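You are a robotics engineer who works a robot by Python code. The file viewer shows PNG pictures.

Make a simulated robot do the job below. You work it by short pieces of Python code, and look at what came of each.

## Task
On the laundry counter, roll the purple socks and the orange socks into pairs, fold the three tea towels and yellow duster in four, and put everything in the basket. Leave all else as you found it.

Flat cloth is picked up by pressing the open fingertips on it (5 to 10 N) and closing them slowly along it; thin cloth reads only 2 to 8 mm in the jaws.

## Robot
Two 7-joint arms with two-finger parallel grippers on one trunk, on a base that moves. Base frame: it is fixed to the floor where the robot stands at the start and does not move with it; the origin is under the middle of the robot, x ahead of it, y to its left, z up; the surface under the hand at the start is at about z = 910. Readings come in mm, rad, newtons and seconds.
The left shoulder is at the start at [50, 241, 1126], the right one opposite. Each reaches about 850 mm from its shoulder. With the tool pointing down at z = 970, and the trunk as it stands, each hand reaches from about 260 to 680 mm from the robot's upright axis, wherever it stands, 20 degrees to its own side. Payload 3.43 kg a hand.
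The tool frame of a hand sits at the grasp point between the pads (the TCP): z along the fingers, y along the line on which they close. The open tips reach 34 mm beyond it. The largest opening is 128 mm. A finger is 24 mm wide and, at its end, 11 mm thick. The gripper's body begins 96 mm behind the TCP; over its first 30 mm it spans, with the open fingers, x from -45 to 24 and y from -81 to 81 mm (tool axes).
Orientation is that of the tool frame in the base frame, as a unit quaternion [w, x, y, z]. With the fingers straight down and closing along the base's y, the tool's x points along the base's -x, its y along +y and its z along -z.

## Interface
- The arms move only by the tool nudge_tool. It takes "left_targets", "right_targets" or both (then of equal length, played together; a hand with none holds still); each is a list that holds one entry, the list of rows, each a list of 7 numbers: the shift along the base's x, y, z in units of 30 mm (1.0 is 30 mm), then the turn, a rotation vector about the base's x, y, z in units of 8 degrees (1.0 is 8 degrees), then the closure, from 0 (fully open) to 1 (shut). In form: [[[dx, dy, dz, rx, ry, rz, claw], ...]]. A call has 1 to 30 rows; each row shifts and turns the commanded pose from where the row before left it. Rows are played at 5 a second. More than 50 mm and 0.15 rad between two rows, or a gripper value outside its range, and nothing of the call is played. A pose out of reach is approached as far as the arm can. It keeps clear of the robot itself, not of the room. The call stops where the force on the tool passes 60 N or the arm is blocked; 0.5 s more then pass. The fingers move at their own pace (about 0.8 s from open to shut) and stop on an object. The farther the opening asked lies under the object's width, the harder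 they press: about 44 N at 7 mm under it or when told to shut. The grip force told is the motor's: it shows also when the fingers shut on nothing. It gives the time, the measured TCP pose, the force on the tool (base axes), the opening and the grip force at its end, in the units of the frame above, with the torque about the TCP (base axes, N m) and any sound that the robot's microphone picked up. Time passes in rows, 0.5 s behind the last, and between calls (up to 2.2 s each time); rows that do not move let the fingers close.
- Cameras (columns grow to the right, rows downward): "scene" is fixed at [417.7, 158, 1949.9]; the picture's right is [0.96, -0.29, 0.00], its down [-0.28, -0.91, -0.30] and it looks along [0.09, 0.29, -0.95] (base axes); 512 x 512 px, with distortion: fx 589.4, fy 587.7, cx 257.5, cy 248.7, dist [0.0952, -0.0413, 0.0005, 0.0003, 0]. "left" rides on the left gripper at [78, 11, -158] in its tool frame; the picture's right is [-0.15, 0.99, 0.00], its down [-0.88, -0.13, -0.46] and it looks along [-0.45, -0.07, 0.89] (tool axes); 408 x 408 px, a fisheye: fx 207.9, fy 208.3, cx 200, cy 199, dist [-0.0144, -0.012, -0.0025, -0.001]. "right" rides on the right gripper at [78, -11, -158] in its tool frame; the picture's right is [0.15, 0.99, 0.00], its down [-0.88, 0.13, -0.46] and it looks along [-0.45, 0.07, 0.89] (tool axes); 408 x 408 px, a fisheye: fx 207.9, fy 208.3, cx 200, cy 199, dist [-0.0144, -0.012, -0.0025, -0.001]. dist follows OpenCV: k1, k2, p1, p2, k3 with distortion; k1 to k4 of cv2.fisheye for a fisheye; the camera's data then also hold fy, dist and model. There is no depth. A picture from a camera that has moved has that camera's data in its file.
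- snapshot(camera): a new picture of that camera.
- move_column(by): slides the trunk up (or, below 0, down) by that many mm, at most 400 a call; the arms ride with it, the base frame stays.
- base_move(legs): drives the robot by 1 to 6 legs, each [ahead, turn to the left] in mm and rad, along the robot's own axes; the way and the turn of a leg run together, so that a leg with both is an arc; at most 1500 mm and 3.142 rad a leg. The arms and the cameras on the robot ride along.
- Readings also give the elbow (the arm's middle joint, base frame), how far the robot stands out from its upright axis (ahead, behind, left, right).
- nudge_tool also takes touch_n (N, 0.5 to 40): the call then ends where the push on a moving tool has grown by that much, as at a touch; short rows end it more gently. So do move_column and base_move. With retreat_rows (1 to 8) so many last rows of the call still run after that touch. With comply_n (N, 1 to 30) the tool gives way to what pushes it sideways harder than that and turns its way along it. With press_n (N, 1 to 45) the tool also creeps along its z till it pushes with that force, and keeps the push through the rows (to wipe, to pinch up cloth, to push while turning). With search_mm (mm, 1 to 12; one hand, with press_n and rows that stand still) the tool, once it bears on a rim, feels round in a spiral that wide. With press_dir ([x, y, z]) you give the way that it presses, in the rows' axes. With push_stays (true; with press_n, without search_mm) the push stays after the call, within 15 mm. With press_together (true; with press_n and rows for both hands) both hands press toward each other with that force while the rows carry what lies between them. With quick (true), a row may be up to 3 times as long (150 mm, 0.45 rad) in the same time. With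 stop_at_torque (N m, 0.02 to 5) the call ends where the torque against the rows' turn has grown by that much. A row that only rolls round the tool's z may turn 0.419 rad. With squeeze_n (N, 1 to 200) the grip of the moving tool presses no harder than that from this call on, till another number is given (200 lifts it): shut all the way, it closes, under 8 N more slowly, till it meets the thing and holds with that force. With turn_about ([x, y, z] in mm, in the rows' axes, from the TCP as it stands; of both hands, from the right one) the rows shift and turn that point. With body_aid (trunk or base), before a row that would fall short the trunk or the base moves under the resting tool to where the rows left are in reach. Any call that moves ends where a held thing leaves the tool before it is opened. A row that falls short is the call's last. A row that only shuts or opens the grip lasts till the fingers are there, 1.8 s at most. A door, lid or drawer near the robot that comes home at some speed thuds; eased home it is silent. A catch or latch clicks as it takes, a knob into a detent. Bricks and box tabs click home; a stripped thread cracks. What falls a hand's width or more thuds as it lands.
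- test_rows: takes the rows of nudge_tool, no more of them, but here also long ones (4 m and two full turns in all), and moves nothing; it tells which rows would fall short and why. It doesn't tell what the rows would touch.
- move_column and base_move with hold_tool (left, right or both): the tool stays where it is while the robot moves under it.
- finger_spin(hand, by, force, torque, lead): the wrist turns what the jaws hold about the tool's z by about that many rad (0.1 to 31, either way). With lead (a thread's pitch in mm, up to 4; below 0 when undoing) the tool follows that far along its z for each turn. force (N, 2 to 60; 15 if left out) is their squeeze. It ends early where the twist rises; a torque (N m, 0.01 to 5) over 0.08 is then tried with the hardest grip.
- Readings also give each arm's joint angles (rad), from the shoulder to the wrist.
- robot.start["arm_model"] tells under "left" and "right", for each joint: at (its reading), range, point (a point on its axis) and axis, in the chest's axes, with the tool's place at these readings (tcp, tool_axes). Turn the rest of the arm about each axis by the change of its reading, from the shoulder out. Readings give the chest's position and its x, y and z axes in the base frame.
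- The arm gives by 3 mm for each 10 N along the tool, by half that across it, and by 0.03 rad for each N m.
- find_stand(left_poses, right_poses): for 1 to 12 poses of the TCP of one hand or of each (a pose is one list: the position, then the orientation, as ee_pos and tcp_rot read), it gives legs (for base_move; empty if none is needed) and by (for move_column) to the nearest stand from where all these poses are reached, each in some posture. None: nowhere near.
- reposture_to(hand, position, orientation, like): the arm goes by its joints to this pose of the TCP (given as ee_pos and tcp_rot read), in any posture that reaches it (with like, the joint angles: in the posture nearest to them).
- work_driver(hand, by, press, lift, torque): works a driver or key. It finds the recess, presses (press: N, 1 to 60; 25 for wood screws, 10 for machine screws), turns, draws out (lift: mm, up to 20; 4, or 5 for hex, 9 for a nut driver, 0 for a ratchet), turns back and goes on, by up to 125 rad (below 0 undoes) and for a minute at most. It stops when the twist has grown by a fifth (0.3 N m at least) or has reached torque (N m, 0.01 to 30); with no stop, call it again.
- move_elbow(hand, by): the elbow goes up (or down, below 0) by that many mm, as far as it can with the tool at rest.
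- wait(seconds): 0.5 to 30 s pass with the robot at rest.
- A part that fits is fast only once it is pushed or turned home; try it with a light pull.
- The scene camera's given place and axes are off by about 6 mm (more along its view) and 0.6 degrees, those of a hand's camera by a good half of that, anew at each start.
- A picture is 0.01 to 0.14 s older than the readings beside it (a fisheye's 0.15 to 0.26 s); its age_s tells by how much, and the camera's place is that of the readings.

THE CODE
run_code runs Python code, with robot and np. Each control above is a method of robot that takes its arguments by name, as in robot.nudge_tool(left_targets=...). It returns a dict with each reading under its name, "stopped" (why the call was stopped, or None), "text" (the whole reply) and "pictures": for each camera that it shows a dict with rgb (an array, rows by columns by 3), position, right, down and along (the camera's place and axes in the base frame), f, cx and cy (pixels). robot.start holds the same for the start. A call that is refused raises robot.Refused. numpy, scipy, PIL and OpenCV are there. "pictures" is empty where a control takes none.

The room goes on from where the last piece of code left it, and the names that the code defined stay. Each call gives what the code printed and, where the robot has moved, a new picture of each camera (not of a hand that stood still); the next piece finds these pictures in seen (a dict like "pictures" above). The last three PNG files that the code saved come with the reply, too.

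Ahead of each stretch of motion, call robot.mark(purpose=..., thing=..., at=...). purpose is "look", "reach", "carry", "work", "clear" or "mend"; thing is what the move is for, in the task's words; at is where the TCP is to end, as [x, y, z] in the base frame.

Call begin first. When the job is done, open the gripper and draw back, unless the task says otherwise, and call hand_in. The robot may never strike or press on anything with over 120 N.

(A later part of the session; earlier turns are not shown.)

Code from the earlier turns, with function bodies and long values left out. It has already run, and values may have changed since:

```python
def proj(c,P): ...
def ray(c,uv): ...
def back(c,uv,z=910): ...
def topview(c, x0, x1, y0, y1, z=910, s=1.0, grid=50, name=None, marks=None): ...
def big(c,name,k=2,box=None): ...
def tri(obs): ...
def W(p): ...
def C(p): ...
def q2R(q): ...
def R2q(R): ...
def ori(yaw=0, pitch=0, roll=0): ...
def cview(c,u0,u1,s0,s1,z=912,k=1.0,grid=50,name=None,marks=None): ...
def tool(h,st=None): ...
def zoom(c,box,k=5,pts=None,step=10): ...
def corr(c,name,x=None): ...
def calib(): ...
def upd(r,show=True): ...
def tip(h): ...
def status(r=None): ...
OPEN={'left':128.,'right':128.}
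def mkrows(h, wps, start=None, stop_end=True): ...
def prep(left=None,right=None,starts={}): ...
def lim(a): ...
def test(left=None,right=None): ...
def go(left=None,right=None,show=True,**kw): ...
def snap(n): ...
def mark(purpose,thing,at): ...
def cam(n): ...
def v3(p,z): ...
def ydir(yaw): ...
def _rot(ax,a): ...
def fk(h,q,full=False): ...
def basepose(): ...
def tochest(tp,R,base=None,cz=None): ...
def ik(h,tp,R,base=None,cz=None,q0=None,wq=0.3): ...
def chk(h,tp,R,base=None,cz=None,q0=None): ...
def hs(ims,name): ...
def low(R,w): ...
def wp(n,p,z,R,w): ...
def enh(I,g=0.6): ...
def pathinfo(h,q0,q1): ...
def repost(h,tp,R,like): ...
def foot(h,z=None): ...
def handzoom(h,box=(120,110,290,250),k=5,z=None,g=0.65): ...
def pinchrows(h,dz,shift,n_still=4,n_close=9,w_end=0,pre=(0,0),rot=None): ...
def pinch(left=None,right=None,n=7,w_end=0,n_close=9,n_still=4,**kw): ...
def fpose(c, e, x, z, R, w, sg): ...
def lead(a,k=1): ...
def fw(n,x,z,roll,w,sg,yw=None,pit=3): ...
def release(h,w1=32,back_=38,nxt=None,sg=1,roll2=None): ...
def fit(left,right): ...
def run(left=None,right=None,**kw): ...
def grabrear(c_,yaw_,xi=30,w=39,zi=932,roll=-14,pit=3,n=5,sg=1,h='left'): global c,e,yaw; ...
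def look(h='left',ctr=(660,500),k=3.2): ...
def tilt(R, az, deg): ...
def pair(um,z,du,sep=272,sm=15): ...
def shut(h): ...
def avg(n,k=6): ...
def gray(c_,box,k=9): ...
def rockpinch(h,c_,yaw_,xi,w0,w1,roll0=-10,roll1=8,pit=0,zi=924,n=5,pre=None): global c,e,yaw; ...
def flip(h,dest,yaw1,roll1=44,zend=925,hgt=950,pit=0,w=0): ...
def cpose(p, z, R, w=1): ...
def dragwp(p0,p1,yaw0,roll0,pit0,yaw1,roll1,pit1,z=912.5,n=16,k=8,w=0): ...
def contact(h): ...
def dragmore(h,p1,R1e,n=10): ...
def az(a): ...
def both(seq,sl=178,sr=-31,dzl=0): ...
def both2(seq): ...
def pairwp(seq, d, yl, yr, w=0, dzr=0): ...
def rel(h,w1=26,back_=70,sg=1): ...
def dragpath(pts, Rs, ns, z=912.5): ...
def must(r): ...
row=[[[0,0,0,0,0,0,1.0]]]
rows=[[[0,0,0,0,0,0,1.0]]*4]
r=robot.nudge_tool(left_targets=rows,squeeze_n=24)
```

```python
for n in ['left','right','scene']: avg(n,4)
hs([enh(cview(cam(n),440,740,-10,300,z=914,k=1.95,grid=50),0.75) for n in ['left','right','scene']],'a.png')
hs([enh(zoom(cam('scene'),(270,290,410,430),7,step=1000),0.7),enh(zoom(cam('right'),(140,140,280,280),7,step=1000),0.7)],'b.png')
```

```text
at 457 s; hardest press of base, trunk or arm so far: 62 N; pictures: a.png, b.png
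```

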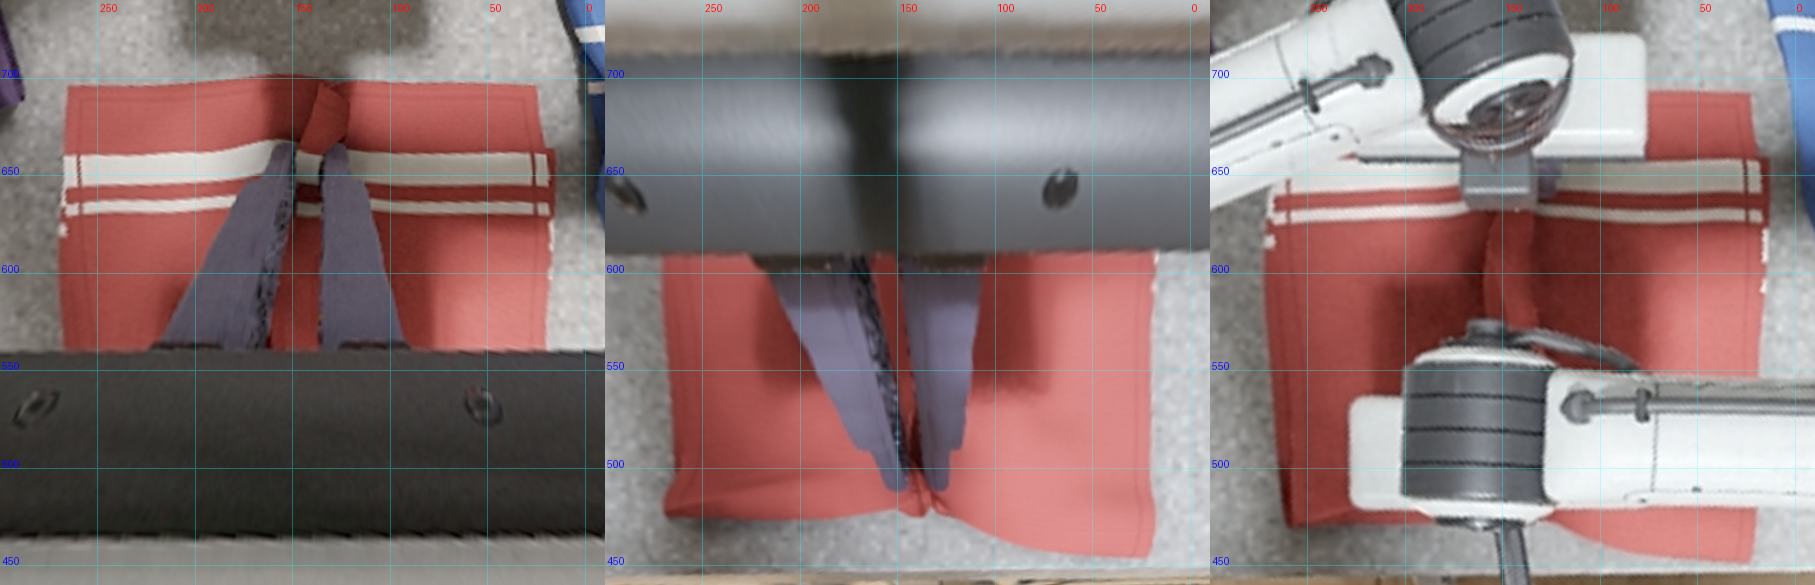

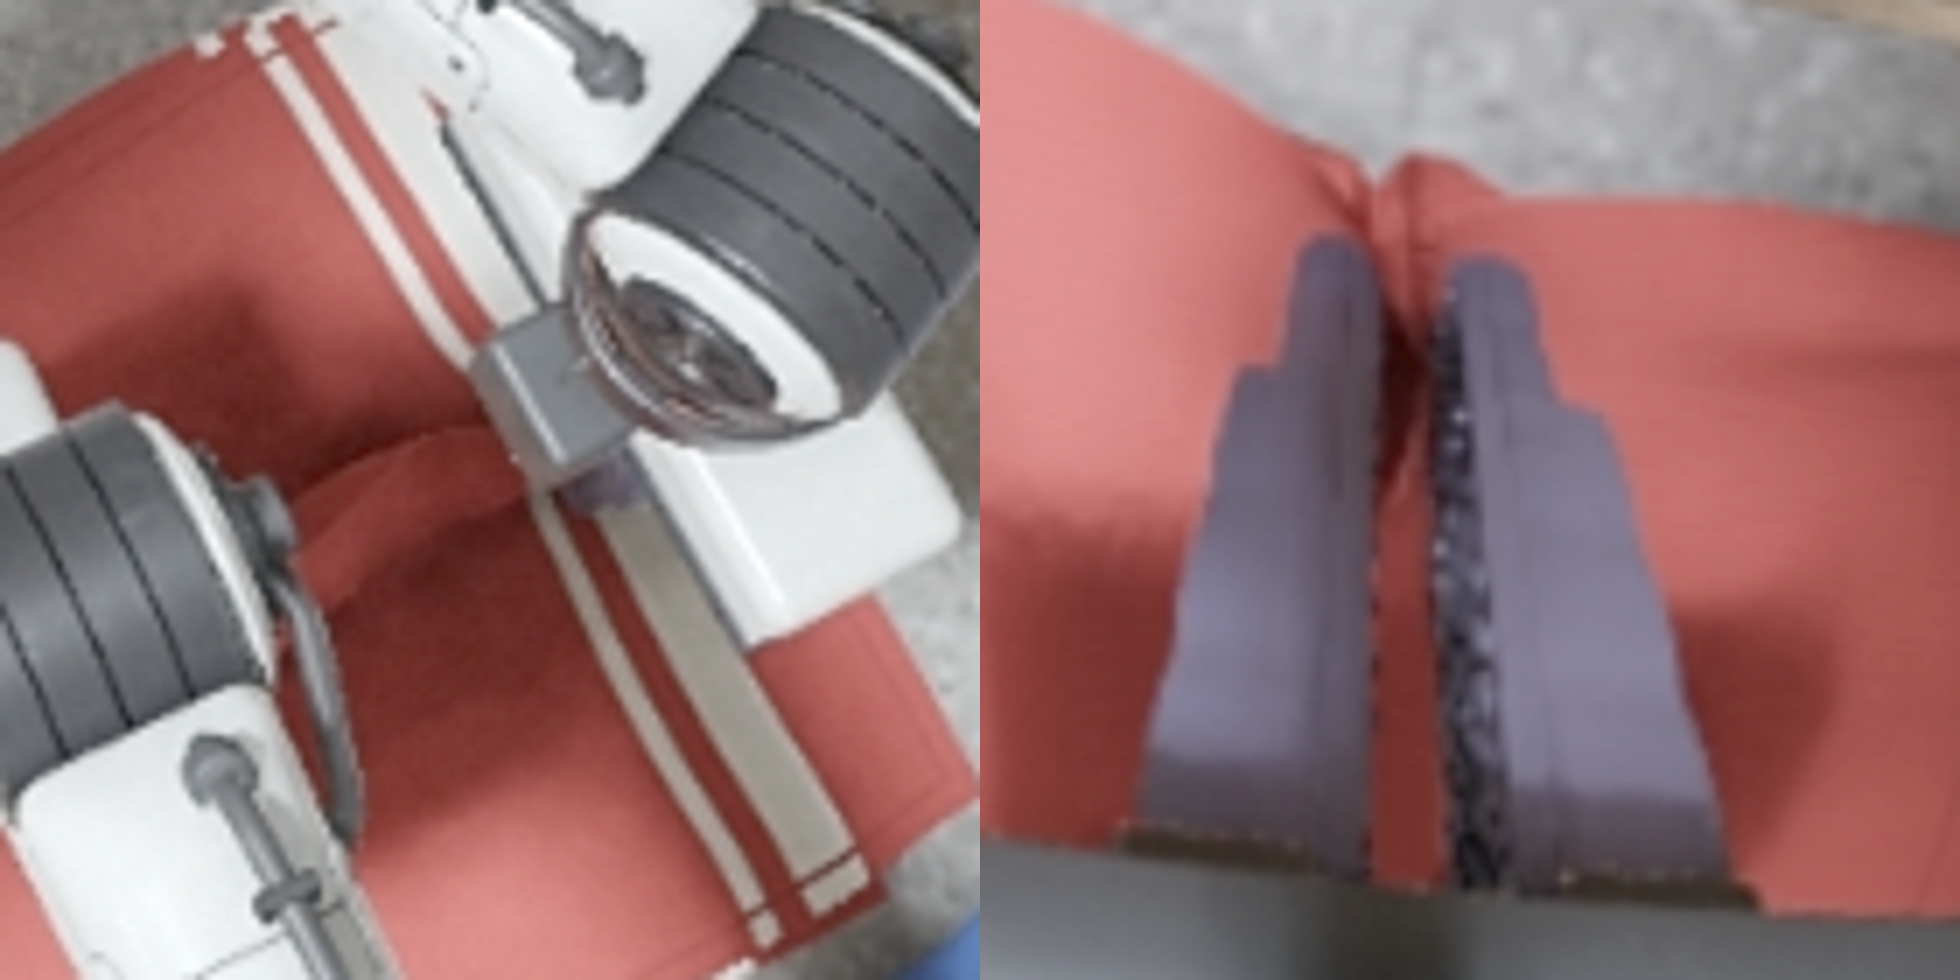

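```python
mark('work','red tea towel',(655,142,1065))
r=run([(8,(655,142,1066),None,0)],[(8,(498,140,1066),None,0)])
if r:
  for n in ['left','right','scene']: snap(n)
  hs([handzoom('left',(130,100,280,240),6),handzoom('right',(130,100,280,240),6)],'a.png')
```

```text
| left joints allow a turn about the tool's z of: [0.873, -4.887]
  | right joints allow a turn about the tool's z of: [2.094, -4.538]
  | hardest press of base, trunk or arm so far: 62 N
  | stops so far: 3
left tip [ 655.6  142.4 1065.6] yaw/roll/pitch [-180.    -0.2    0.4] w 13.8 F [-0.4  0.9 -1.5] g 20.3 q [ 1.66  0.08 -1.35  1.14  1.56 -1.82 -1.97]
right tip [ 498.2  140.  1065.5] yaw/roll/pitch [ 0.3 -0.1 -0. ] w 3.4 F [ 0.4 -0.3 -1.9] g 12.9 q [ 1.85  0.31 -1.53  1.87  1.87 -1.61  1.48]
t 459.7 base [141. 188.] -5.3 chest z 1232.3
at 460 s; hardest press of base, trunk or arm so far: 62 N; pictures: scene, right, left, a.png
```

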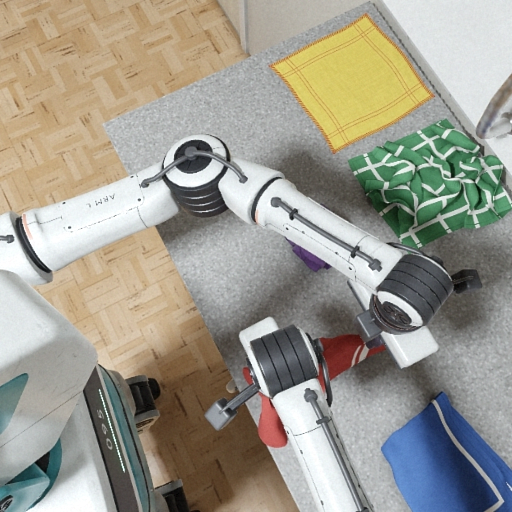

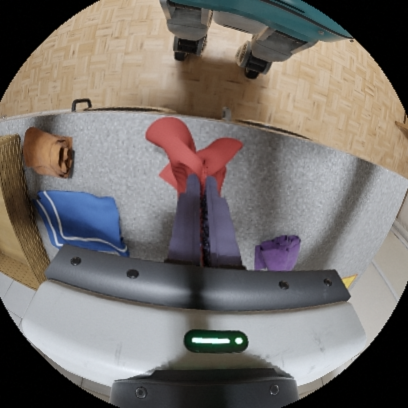

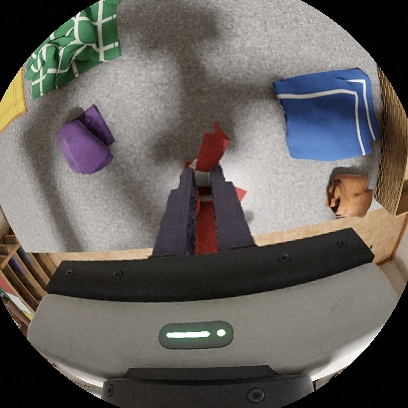

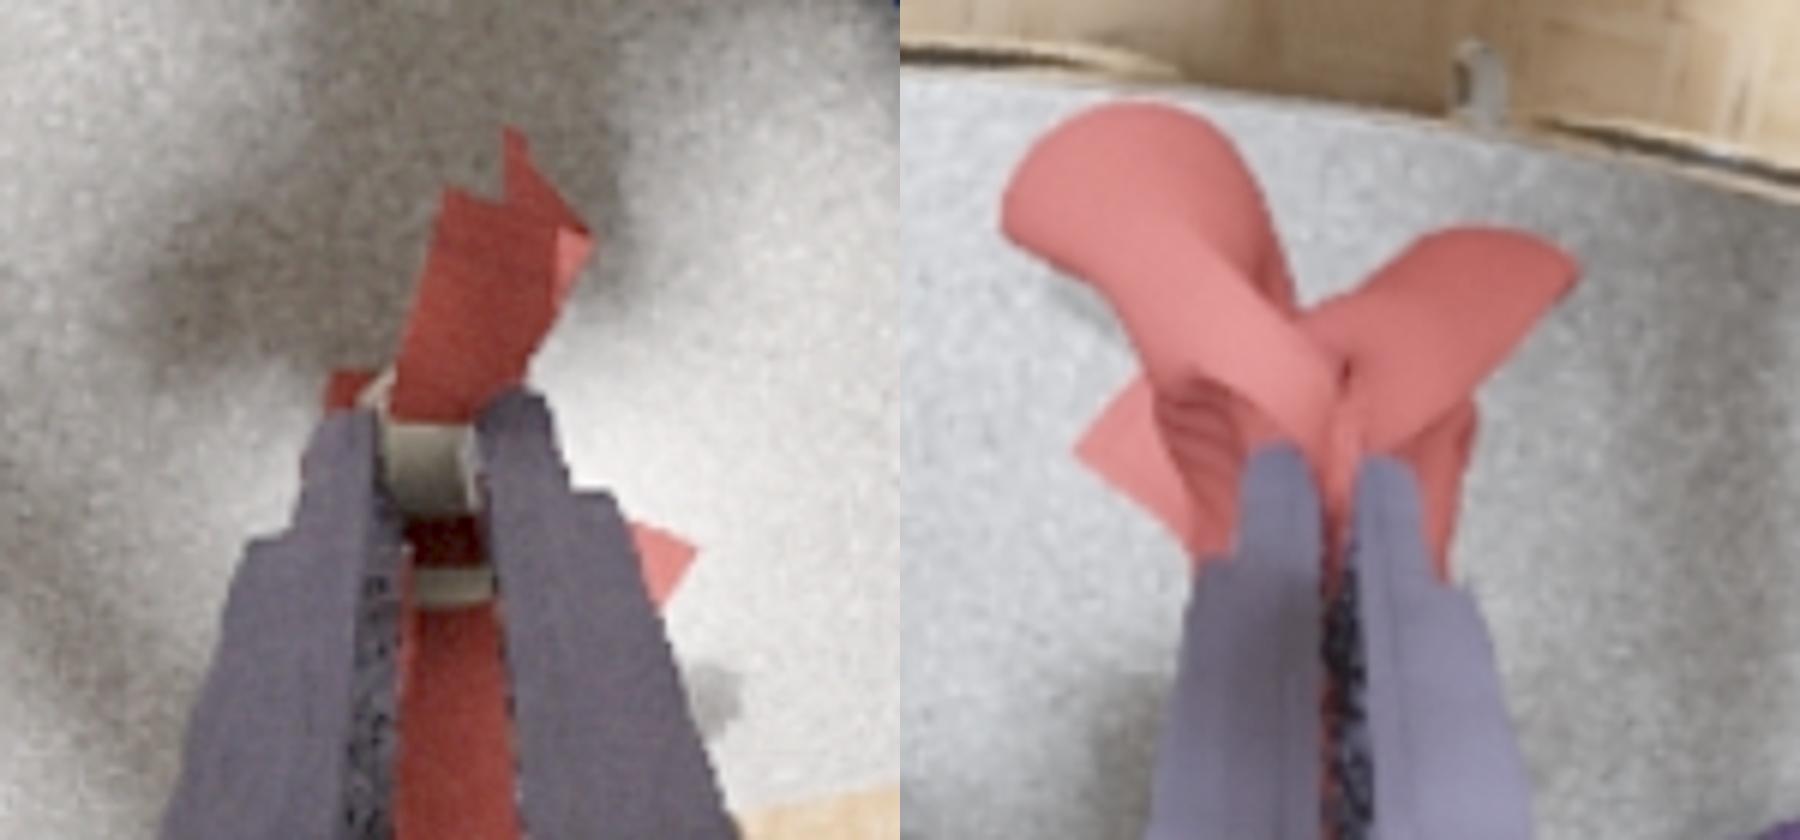

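```python
for n in ['left','right','scene']: avg(n,3)
hs([enh(zoom(cam('scene'),(220,310,420,470),5,step=20),0.7),enh(zoom(cam('left'),(160,110,270,270),5,step=10),0.7),enh(zoom(cam('right'),(140,105,250,265),5,step=10),0.7)],'b.png')
P_,res=tri([(cam('left'),(130+697/6,100+548/6)),(cam('right'),(130+(1075-900)/6,100+450/6))]);print(C(P_).round(),res)
```

```text
[556.  74. 908.] [0.5 0.5]
at 460 s; hardest press of base, trunk or arm so far: 62 N; pictures: none, as the robot has not moved
```

```python
hs([enh(zoom(cam('scene'),(220,310,420,470),4,step=20),0.7),enh(zoom(cam('left'),(160,110,270,270),4,step=10),0.7),enh(zoom(cam('right'),(140,105,250,265),4,step=10),0.7)],'c.png')
import os; print(os.getcwd())
```

```text
/workdir/runs/start0
at 460 s; hardest press of base, trunk or arm so far: 62 N; pictures: c.png
```

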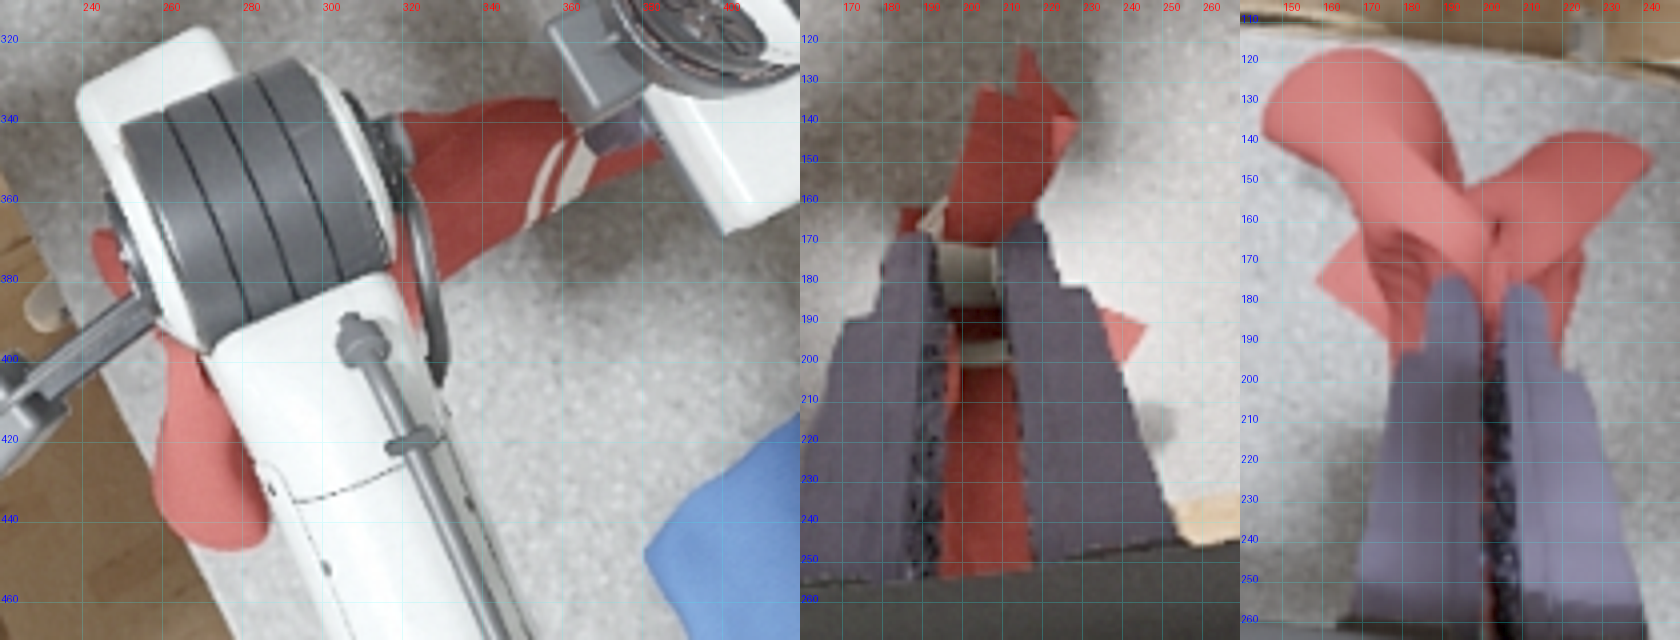

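```python
cl=cam('left')
print('cam',C(cl['position']).round())
for z in (935,1000,1070):
    print(z,C(back(cl,[(184,161),(215,121),(226,139),(204,132)],z)).round()[:,:2].tolist())
cr=cam('right');cs=cam('scene')
print(tri([(cr,(146,137)),(cs,(283,444))])[0],C(tri([(cr,(146,137)),(cs,(283,444))])[0]).round(),C(tri([(cr,(243,145)),(cs,(243,367))])[0]).round())
```

```text
cam [ 730.  132. 1250.]
935 [[638.0, 173.0], [693.0, 116.0], [663.0, 103.0], [679.0, 135.0]]
1000 [[657.0, 165.0], [701.0, 120.0], [677.0, 109.0], [689.0, 135.0]]
1070 [[677.0, 156.0], [709.0, 123.0], [692.0, 116.0], [701.0, 134.0]]
[449.5 153.6 993.4] [471.  65. 993.] [468. 197. 967.]
at 460 s; hardest press of base, trunk or arm so far: 62 N; pictures: none, as the robot has not moved
```

```python
mark('mend','red tea towel',(660,142,925))
OPEN['left']=0;OPEN['right']=0
must(run([(3,(660,142,1050),None,0),(7,(668,142,955),None,0),(3,(668,142,925),None,0)],[(3,(508,140,1012),None,0),(7,(516,140,930),None,0),(3,(512,140,925),None,0)],show=False))
OPEN['left']=14;OPEN['right']=4
must(run([(4,(668,142,923),None,56),(4,(664,142,985),None,56)],[(4,(512,140,923),None,56),(4,(510,132,985),None,56)],squeeze_n=200))
for n in ['left','right','scene']: avg(n,2)
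hs([enh(cview(cam(n),430,760,-20,320,z=916,k=1.8,grid=50),0.75) for n in ['left','right','scene']],'a.png')
```

```text
| left joints allow a turn about the tool's z of: [0.873, -5.061]
  | right joints allow a turn about the tool's z of: [1.571, -4.363]
  | hardest press of base, trunk or arm so far: 62 N
  | stops so far: 3
left tip [664.6 142.4 985.5] yaw/roll/pitch [-180.    -0.     0.3] w 56.2 F [ 0.2  1.4 -1.6] g 0.0 q [ 1.52  0.09 -1.4   1.16  1.46 -1.7  -1.99]
right tip [510.1 131.6 982.8] yaw/roll/pitch [ 0.3 -0.   0.1] w 55.6 F [ 0.3  0.6 -1.5] g 0.0 q [ 1.7   0.33 -1.64  1.9   1.68 -1.5   1.47]
t 467.5 base [141. 188.] -5.3 chest z 1232.3
at 468 s; hardest press of base, trunk or arm so far: 62 N; pictures: scene, right, left, a.png
```

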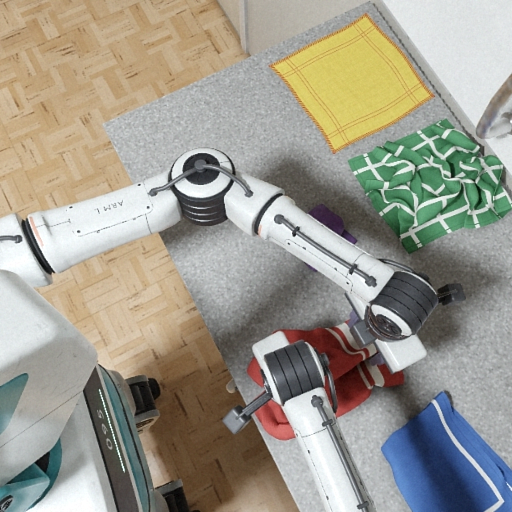

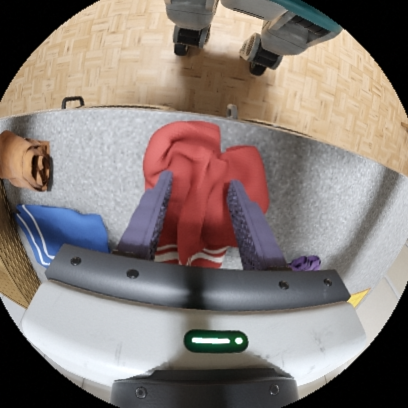

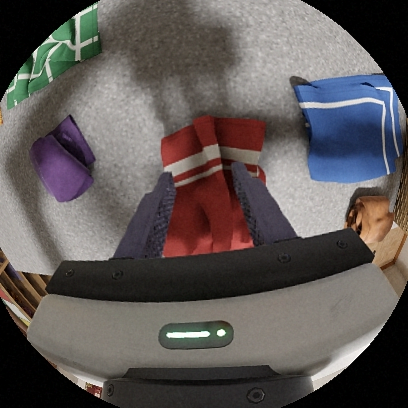

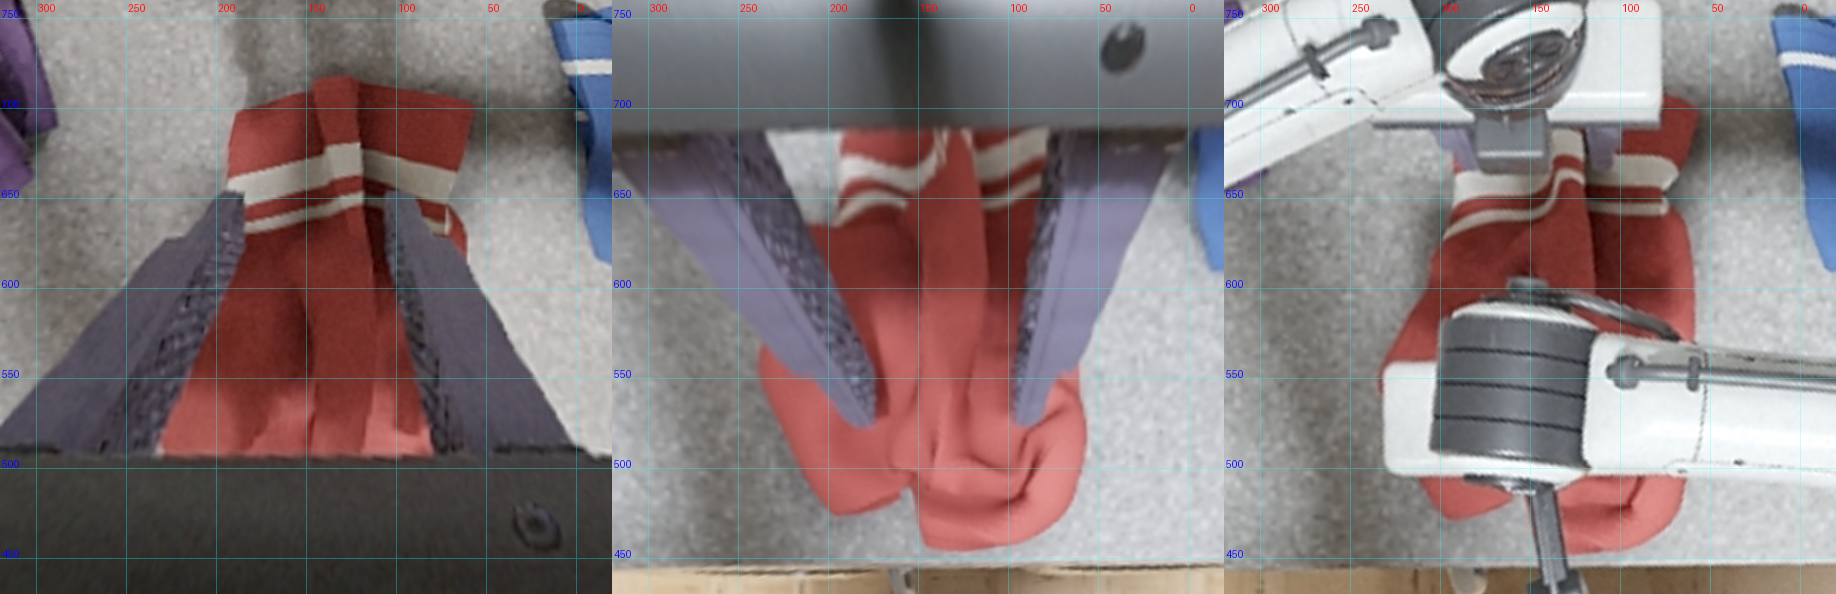

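```python
mark('mend','red tea towel',(690,134,921))
must(run([(5,(690,134,921),ori(-180),46),(5,(690.5,134,921),None,0),(2,None,None,0)],[(6,(520,20,1010),ori(40),56),(6,(600,-10,1010),ori(85),56)],ld=0))
```

```text
| left joints allow a turn about the tool's z of: [0.873, -5.236]
  | right joints allow a turn about the tool's z of: [3.491, -2.443]
  | hardest press of base, trunk or arm so far: 62 N
  | stops so far: 3
left tip [690.  133.8 921. ] yaw/roll/pitch [-1.799e+02  2.000e-01 -1.000e-01] w 2.6 F [-0.7  0.7 -0.1] g 43.7 q [ 1.42  0.02 -1.44  0.98  1.38 -1.58 -2.1 ]
right tip [ 599.6   -9.9 1010. ] yaw/roll/pitch [85.2  0.2 -0.2] w 55.6 F [-1.9 -0.5 -0.2] g 0.1 q [ 1.68  0.63 -1.57  1.69  1.67 -1.63 -0.51]
t 471.0 base [141. 188.] -5.3 chest z 1232.3
at 471 s; hardest press of base, trunk or arm so far: 62 N; pictures: scene, right, left
```

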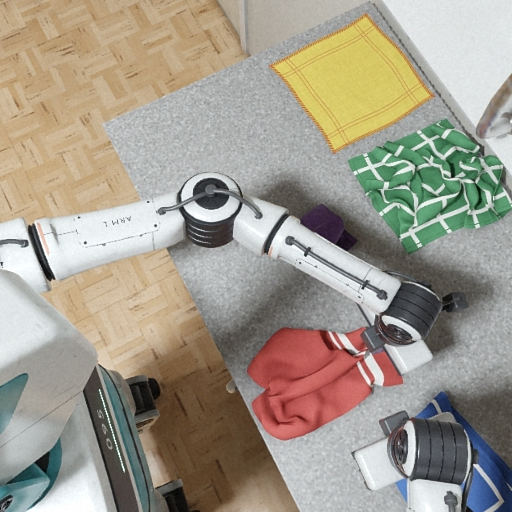

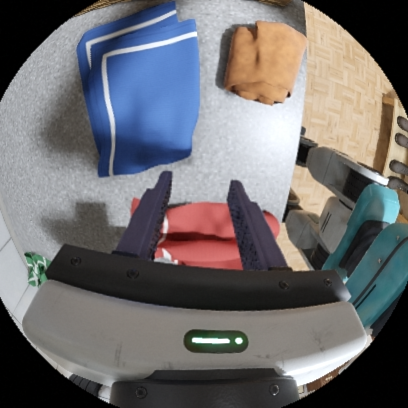

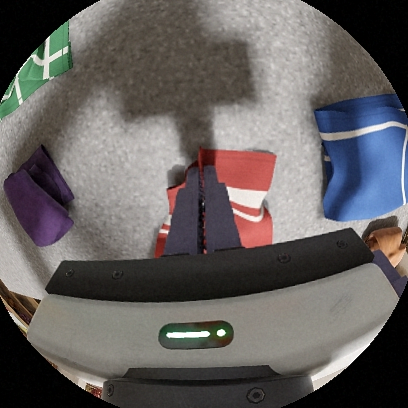

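```python
must(run([(8,(715,105,1085),tilt(ori(-180),-60,14),0)],None))
for n in ['left','right','scene']: snap(n)
hs([enh(zoom(cam('left'),(130,100,280,250),4,step=1000),0.7),enh(zoom(cam('right'),(60,150,280,300),4,step=1000),0.7),enh(zoom(cam('scene'),(240,290,440,440),4,step=1000),0.7)],'a.png')
```

```text
| left joints allow a turn about the tool's z of: [0.873, -5.061]
  | hardest press of base, trunk or arm so far: 62 N
  | stops so far: 3
left tip [ 714.8  104.7 1085.8] yaw/roll/pitch [179.1  11.7  -7.2] w 2.6 F [-0.1  2.4 -1.3] g 44.6 q [ 1.66  0.08 -1.29  1.05  1.49 -1.62 -2.08]
right tip [ 599.6   -9.7 1010. ] yaw/roll/pitch [85.   0.2 -0.1] w 55.6 F [-1.7 -0.1  0.1] g 0.0 q [ 1.68  0.63 -1.57  1.7   1.67 -1.63 -0.51]
t 472.9 base [141. 188.] -5.3 chest z 1232.3
at 473 s; hardest press of base, trunk or arm so far: 62 N; pictures: scene, left
```

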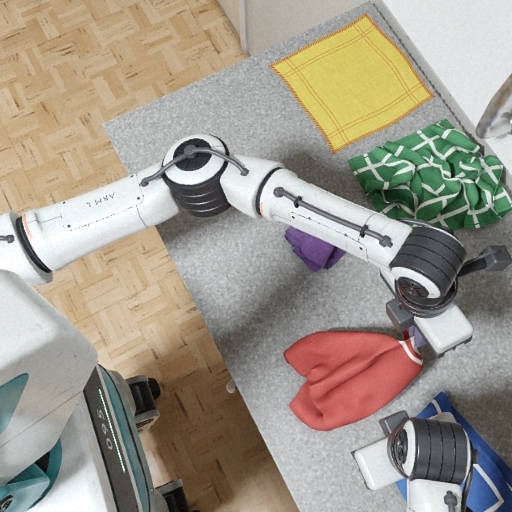

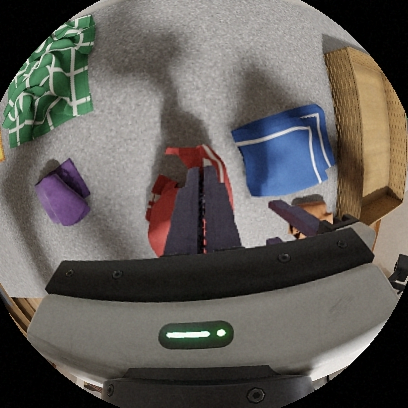

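```python
for n in ['left','right','scene']: snap(n)
hs([enh(zoom(cam('left'),(135,120,255,260),5,step=10),0.7),enh(zoom(cam('right'),(80,150,280,290),3,step=1000),0.7),enh(zoom(cam('scene'),(270,300,440,440),4,step=1000),0.7)],'a.png')
```

```text
at 474 s; hardest press of base, trunk or arm so far: 62 N; pictures: a.png
```

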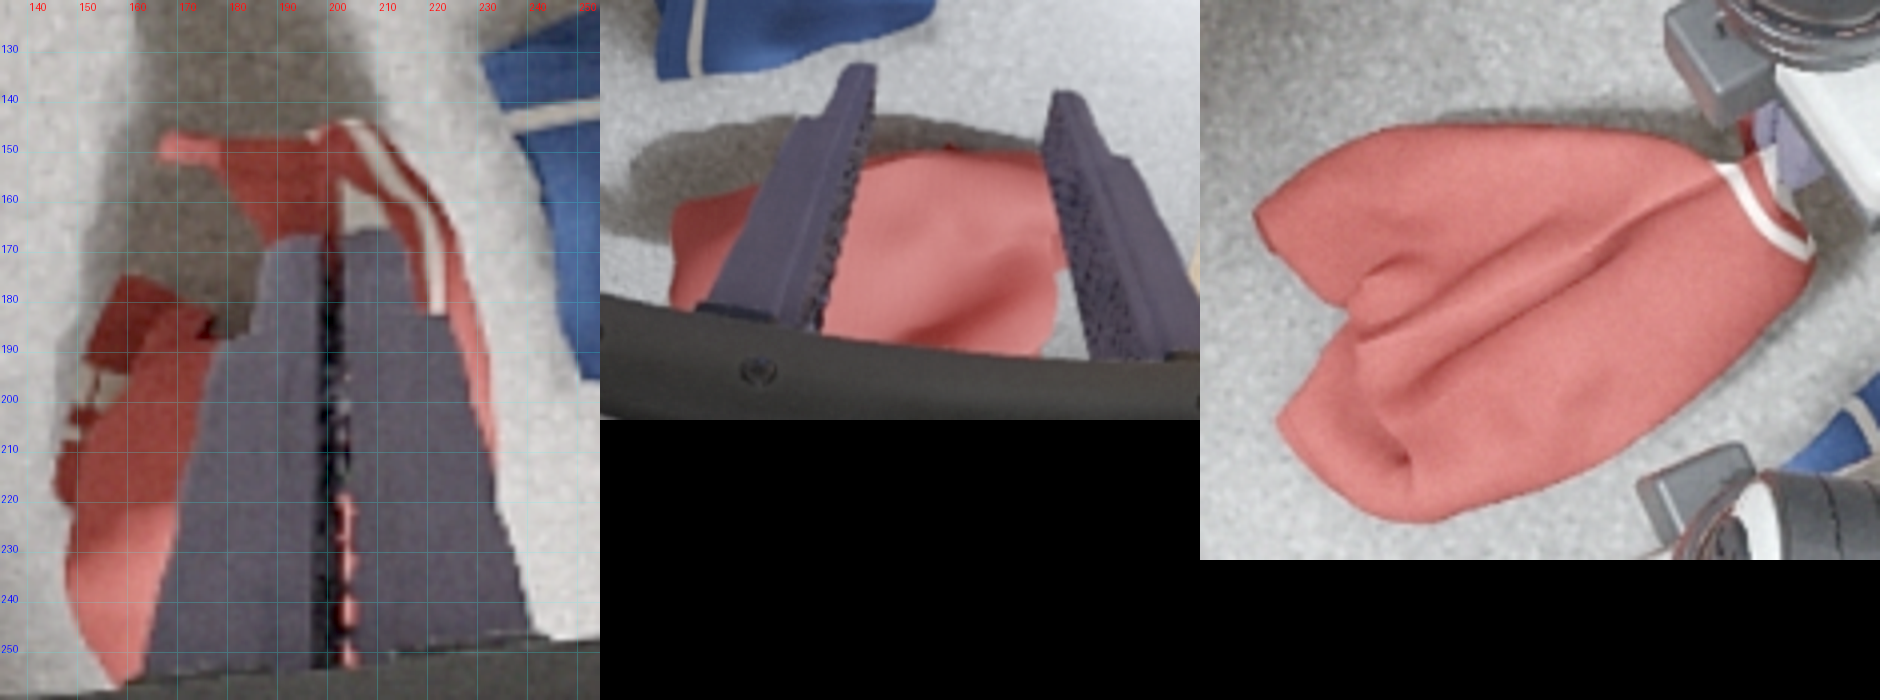

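```python
R_=tilt(ori(-180),-25,28)
chk('left',(690,150,1360),R_)
mark('mend','red tea towel',(690,150,1360))
must(run([(12,(690,150,1360),R_,0)],None))
for n in ['left','right','scene']: snap(n)
hs([enh(zoom(cam('left'),(130,100,280,260),4,step=10),0.7),enh(zoom(cam('right'),(80,130,280,290),3,step=1000),0.7),enh(zoom(cam('scene'),(290,230,490,430),3,step=1000),0.7)],'a.png')
```

```text
left [ 690  150 1360] base None q [ 2.14  0.09 -1.16  0.96  1.52 -1.86 -2.12] err 0.0
  | left joints allow a turn about the tool's z of: [0.873, -5.061]
  | hardest press of base, trunk or arm so far: 62 N
  | stops so far: 3
left tip [ 690.5  150.7 1359.3] yaw/roll/pitch [177.1  11.6 -25.7] w 2.6 F [-0.2  1.3 -1.5] g 44.0 q [ 2.14  0.1  -1.15  0.98  1.52 -1.86 -2.11]
right tip [ 599.7   -9.6 1010. ] yaw/roll/pitch [85.   0.2 -0.1] w 55.6 F [-1.2 -0.9 -0.3] g 0.1 q [ 1.68  0.63 -1.57  1.7   1.67 -1.63 -0.51]
t 476.8 base [141. 188.] -5.3 chest z 1232.2
at 477 s; hardest press of base, trunk or arm so far: 62 N; pictures: scene, left, a.png
```

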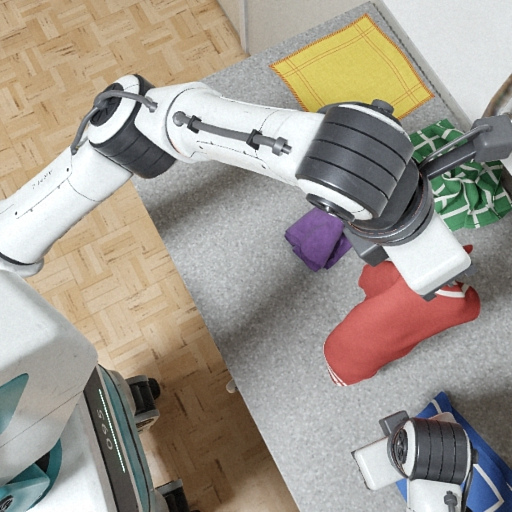

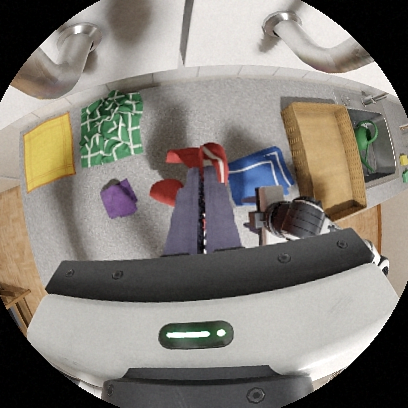

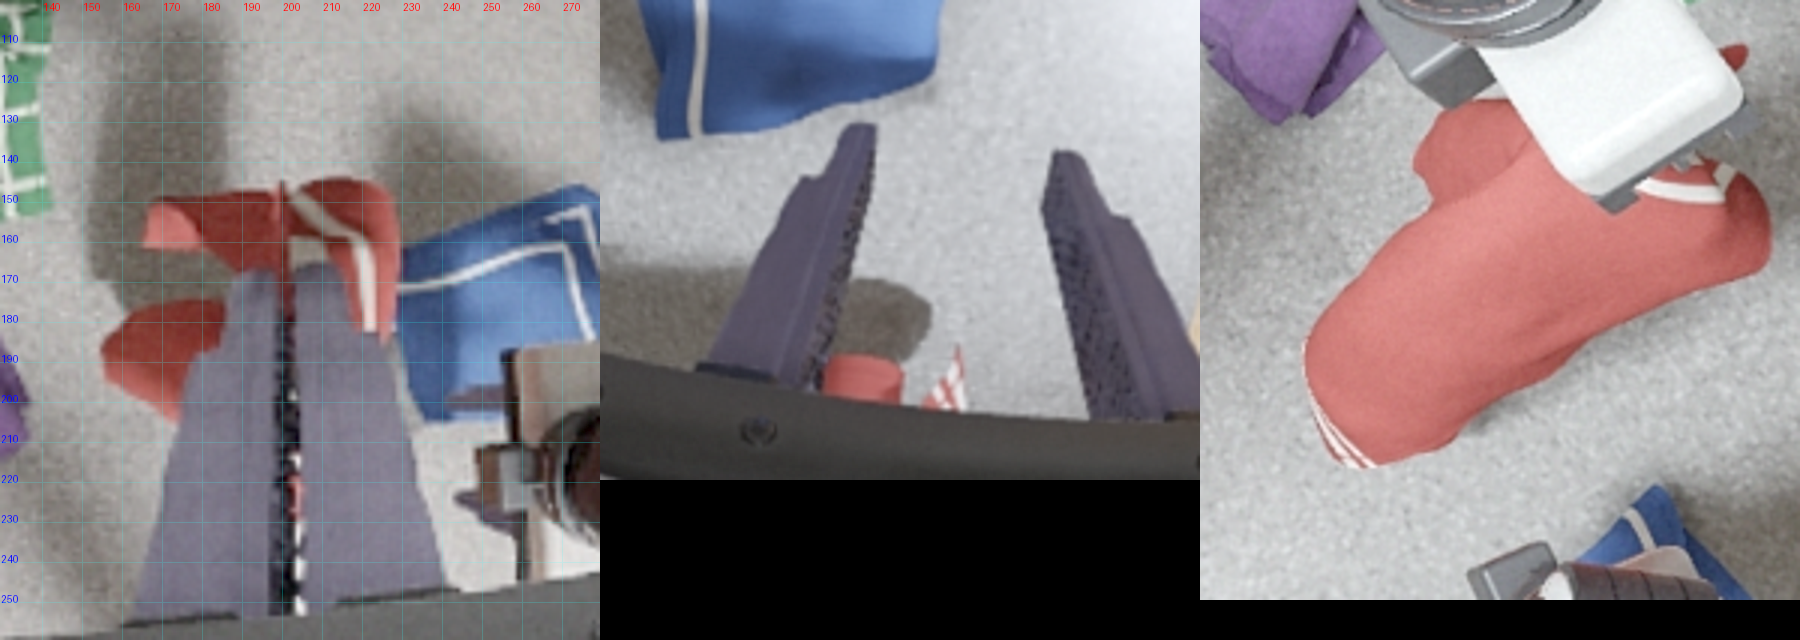

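```python
cl=cam('left');cs=cam('scene')
print('left cam at',C(cl['position']).round())
hs([zoom(cl,(0,0,408,130),4,step=20)],'a.png')
hs([zoom(cs,(392,0,512,190),5,step=10)],'b.png')
```

```text
left cam at [ 677.  182. 1556.]
at 477 s; hardest press of base, trunk or arm so far: 62 N; pictures: a.png, b.png
```

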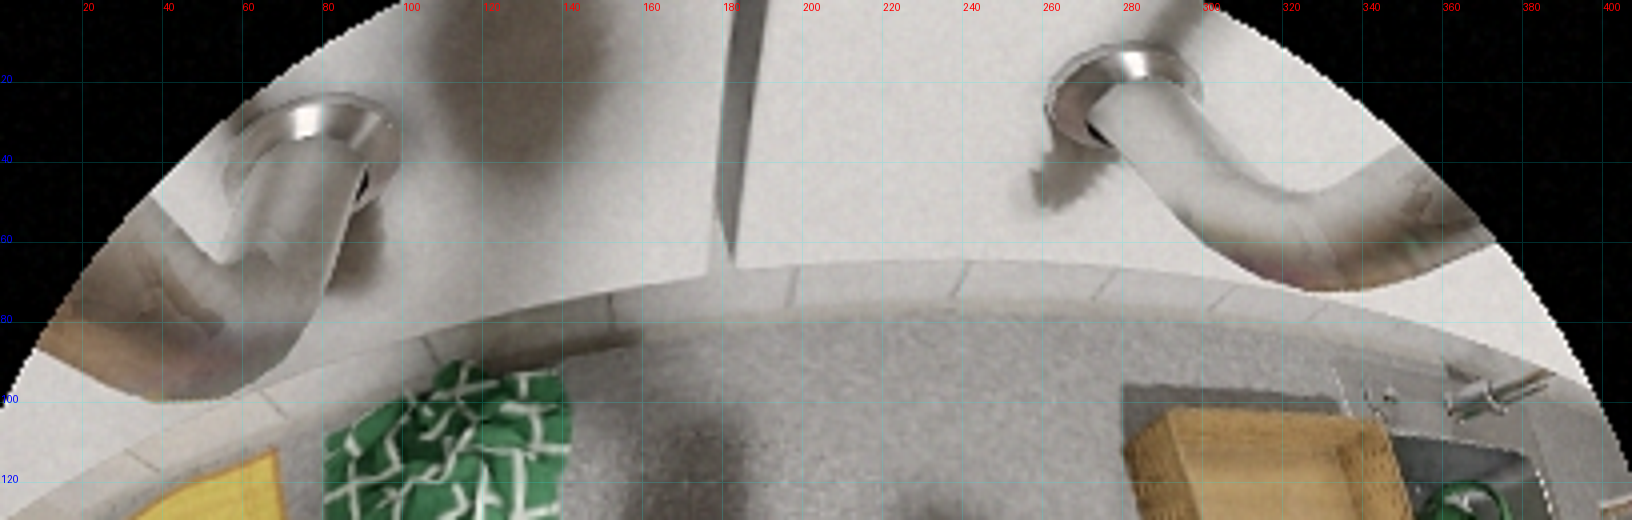

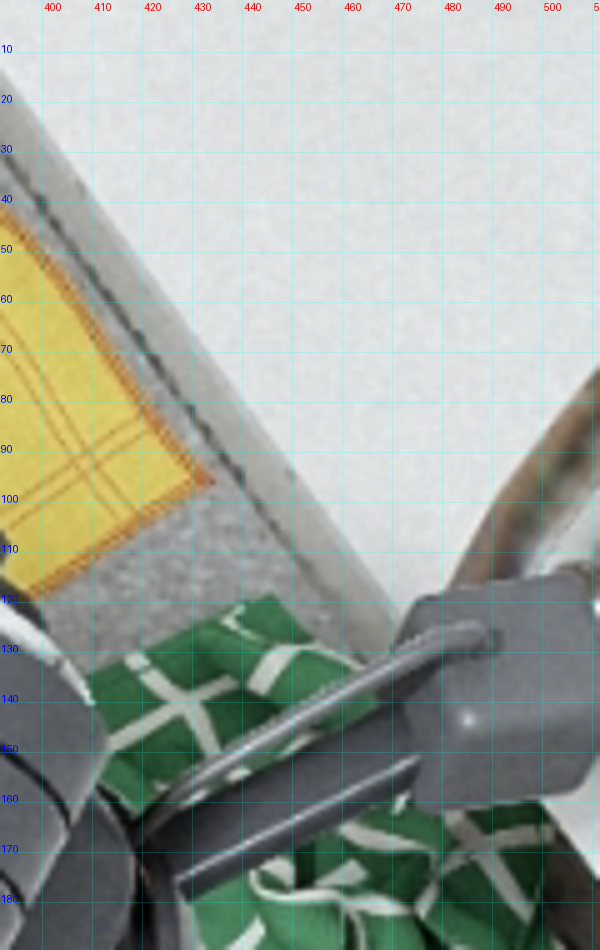

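```python
for a_,b_ in [((78,38),(507,125)),((48,86),(484,133))]:
    P_,res=tri([(cl,a_),(cs,b_)]); print(C(P_).round(),res)
# cabinet's lower front edge: intersect planes
for z in (1480,1500,1520):
    print(z,C(back(cl,[(130,77),(200,66),(280,66)],z)).round().tolist(),C(back(cs,[(400,25),(450,93)],z)).round().tolist())
```

```text
[ 740.  209. 1504.] [1.3 1.3]
[ 712.  209. 1515.] [0.2 0.2]
1480 [[731.0, 191.0, 1480.0], [732.0, 161.0, 1480.0], [732.0, 120.0, 1480.0]] [[729.0, 351.0, 1480.0], [730.0, 268.0, 1480.0]]
1500 [[717.0, 189.0, 1500.0], [717.0, 167.0, 1500.0], [718.0, 136.0, 1500.0]] [[717.0, 339.0, 1500.0], [718.0, 259.0, 1500.0]]
1520 [[703.0, 186.0, 1520.0], [703.0, 172.0, 1520.0], [703.0, 153.0, 1520.0]] [[704.0, 327.0, 1520.0], [706.0, 251.0, 1520.0]]
at 477 s; hardest press of base, trunk or arm so far: 62 N; pictures: none, as the robot has not moved
```

```python
mark('mend','red tea towel',(520,160,930))
Rt=lambda d: tilt(ori(-180),-15,d)
must(run([(4,(680,152,1245),Rt(28),0),(3,(735,155,1185),Rt(28),0),(3,(785,158,1135),Rt(28),0),(4,(700,160,1060),Rt(24),0),(4,(590,160,985),Rt(18),0),(4,(525,160,932),Rt(14),0)],None))
for n in ['left','right','scene']: snap(n)
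hs([enh(cview(cam(n),450,860,-10,320,z=922,k=1.8,grid=50),0.75) for n in ['left','right','scene']],'a.png')
```

```text
| left joints allow a turn about the tool's z of: [1.745, -4.538]
  | hardest press of base, trunk or arm so far: 62 N
  | stops so far: 3
left tip [524.9 159.4 932.2] yaw/roll/pitch [179.9   3.5 -13.7] w 2.6 F [0.9 0.4 1. ] g 43.9 q [ 1.45  0.3  -1.59  2.05  1.2  -1.58 -1.3 ]
right tip [ 599.6   -9.5 1010. ] yaw/roll/pitch [85.   0.2 -0.1] w 55.6 F [-0.5 -0.8 -0.7] g 0.1 q [ 1.68  0.63 -1.57  1.7   1.67 -1.63 -0.51]
t 482.0 base [141. 188.] -5.3 chest z 1231.5
at 482 s; hardest press of base, trunk or arm so far: 62 N; pictures: scene, left, a.png
```

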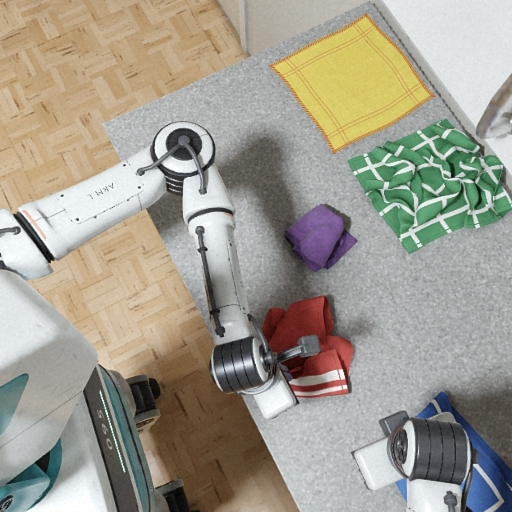

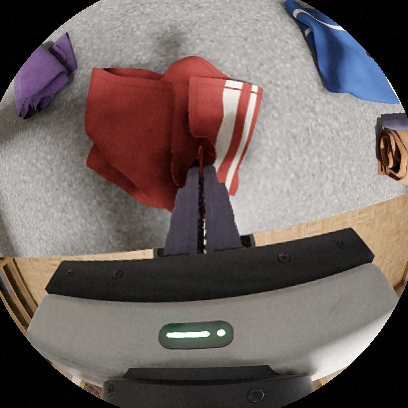

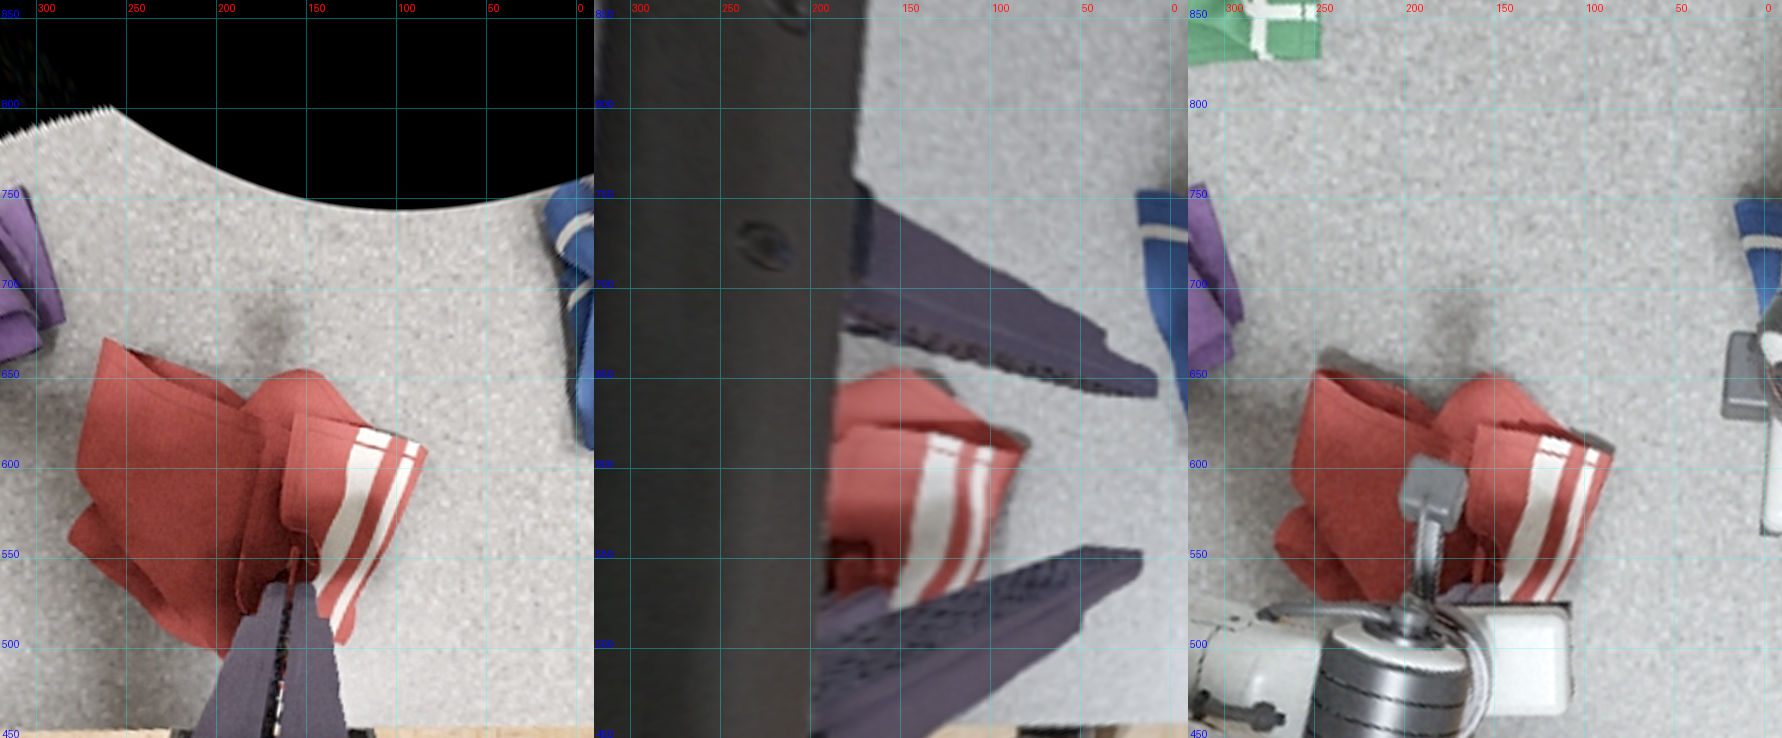

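```python
for n in ['left','right','scene']: avg(n,5)
hs([enh(zoom(cam('left'),(75,45,275,225),6,step=20),0.55),enh(zoom(cam('scene'),(255,285,365,415),7,step=20),0.6)],'a.png')
```

```text
at 482 s; hardest press of base, trunk or arm so far: 62 N; pictures: a.png
```

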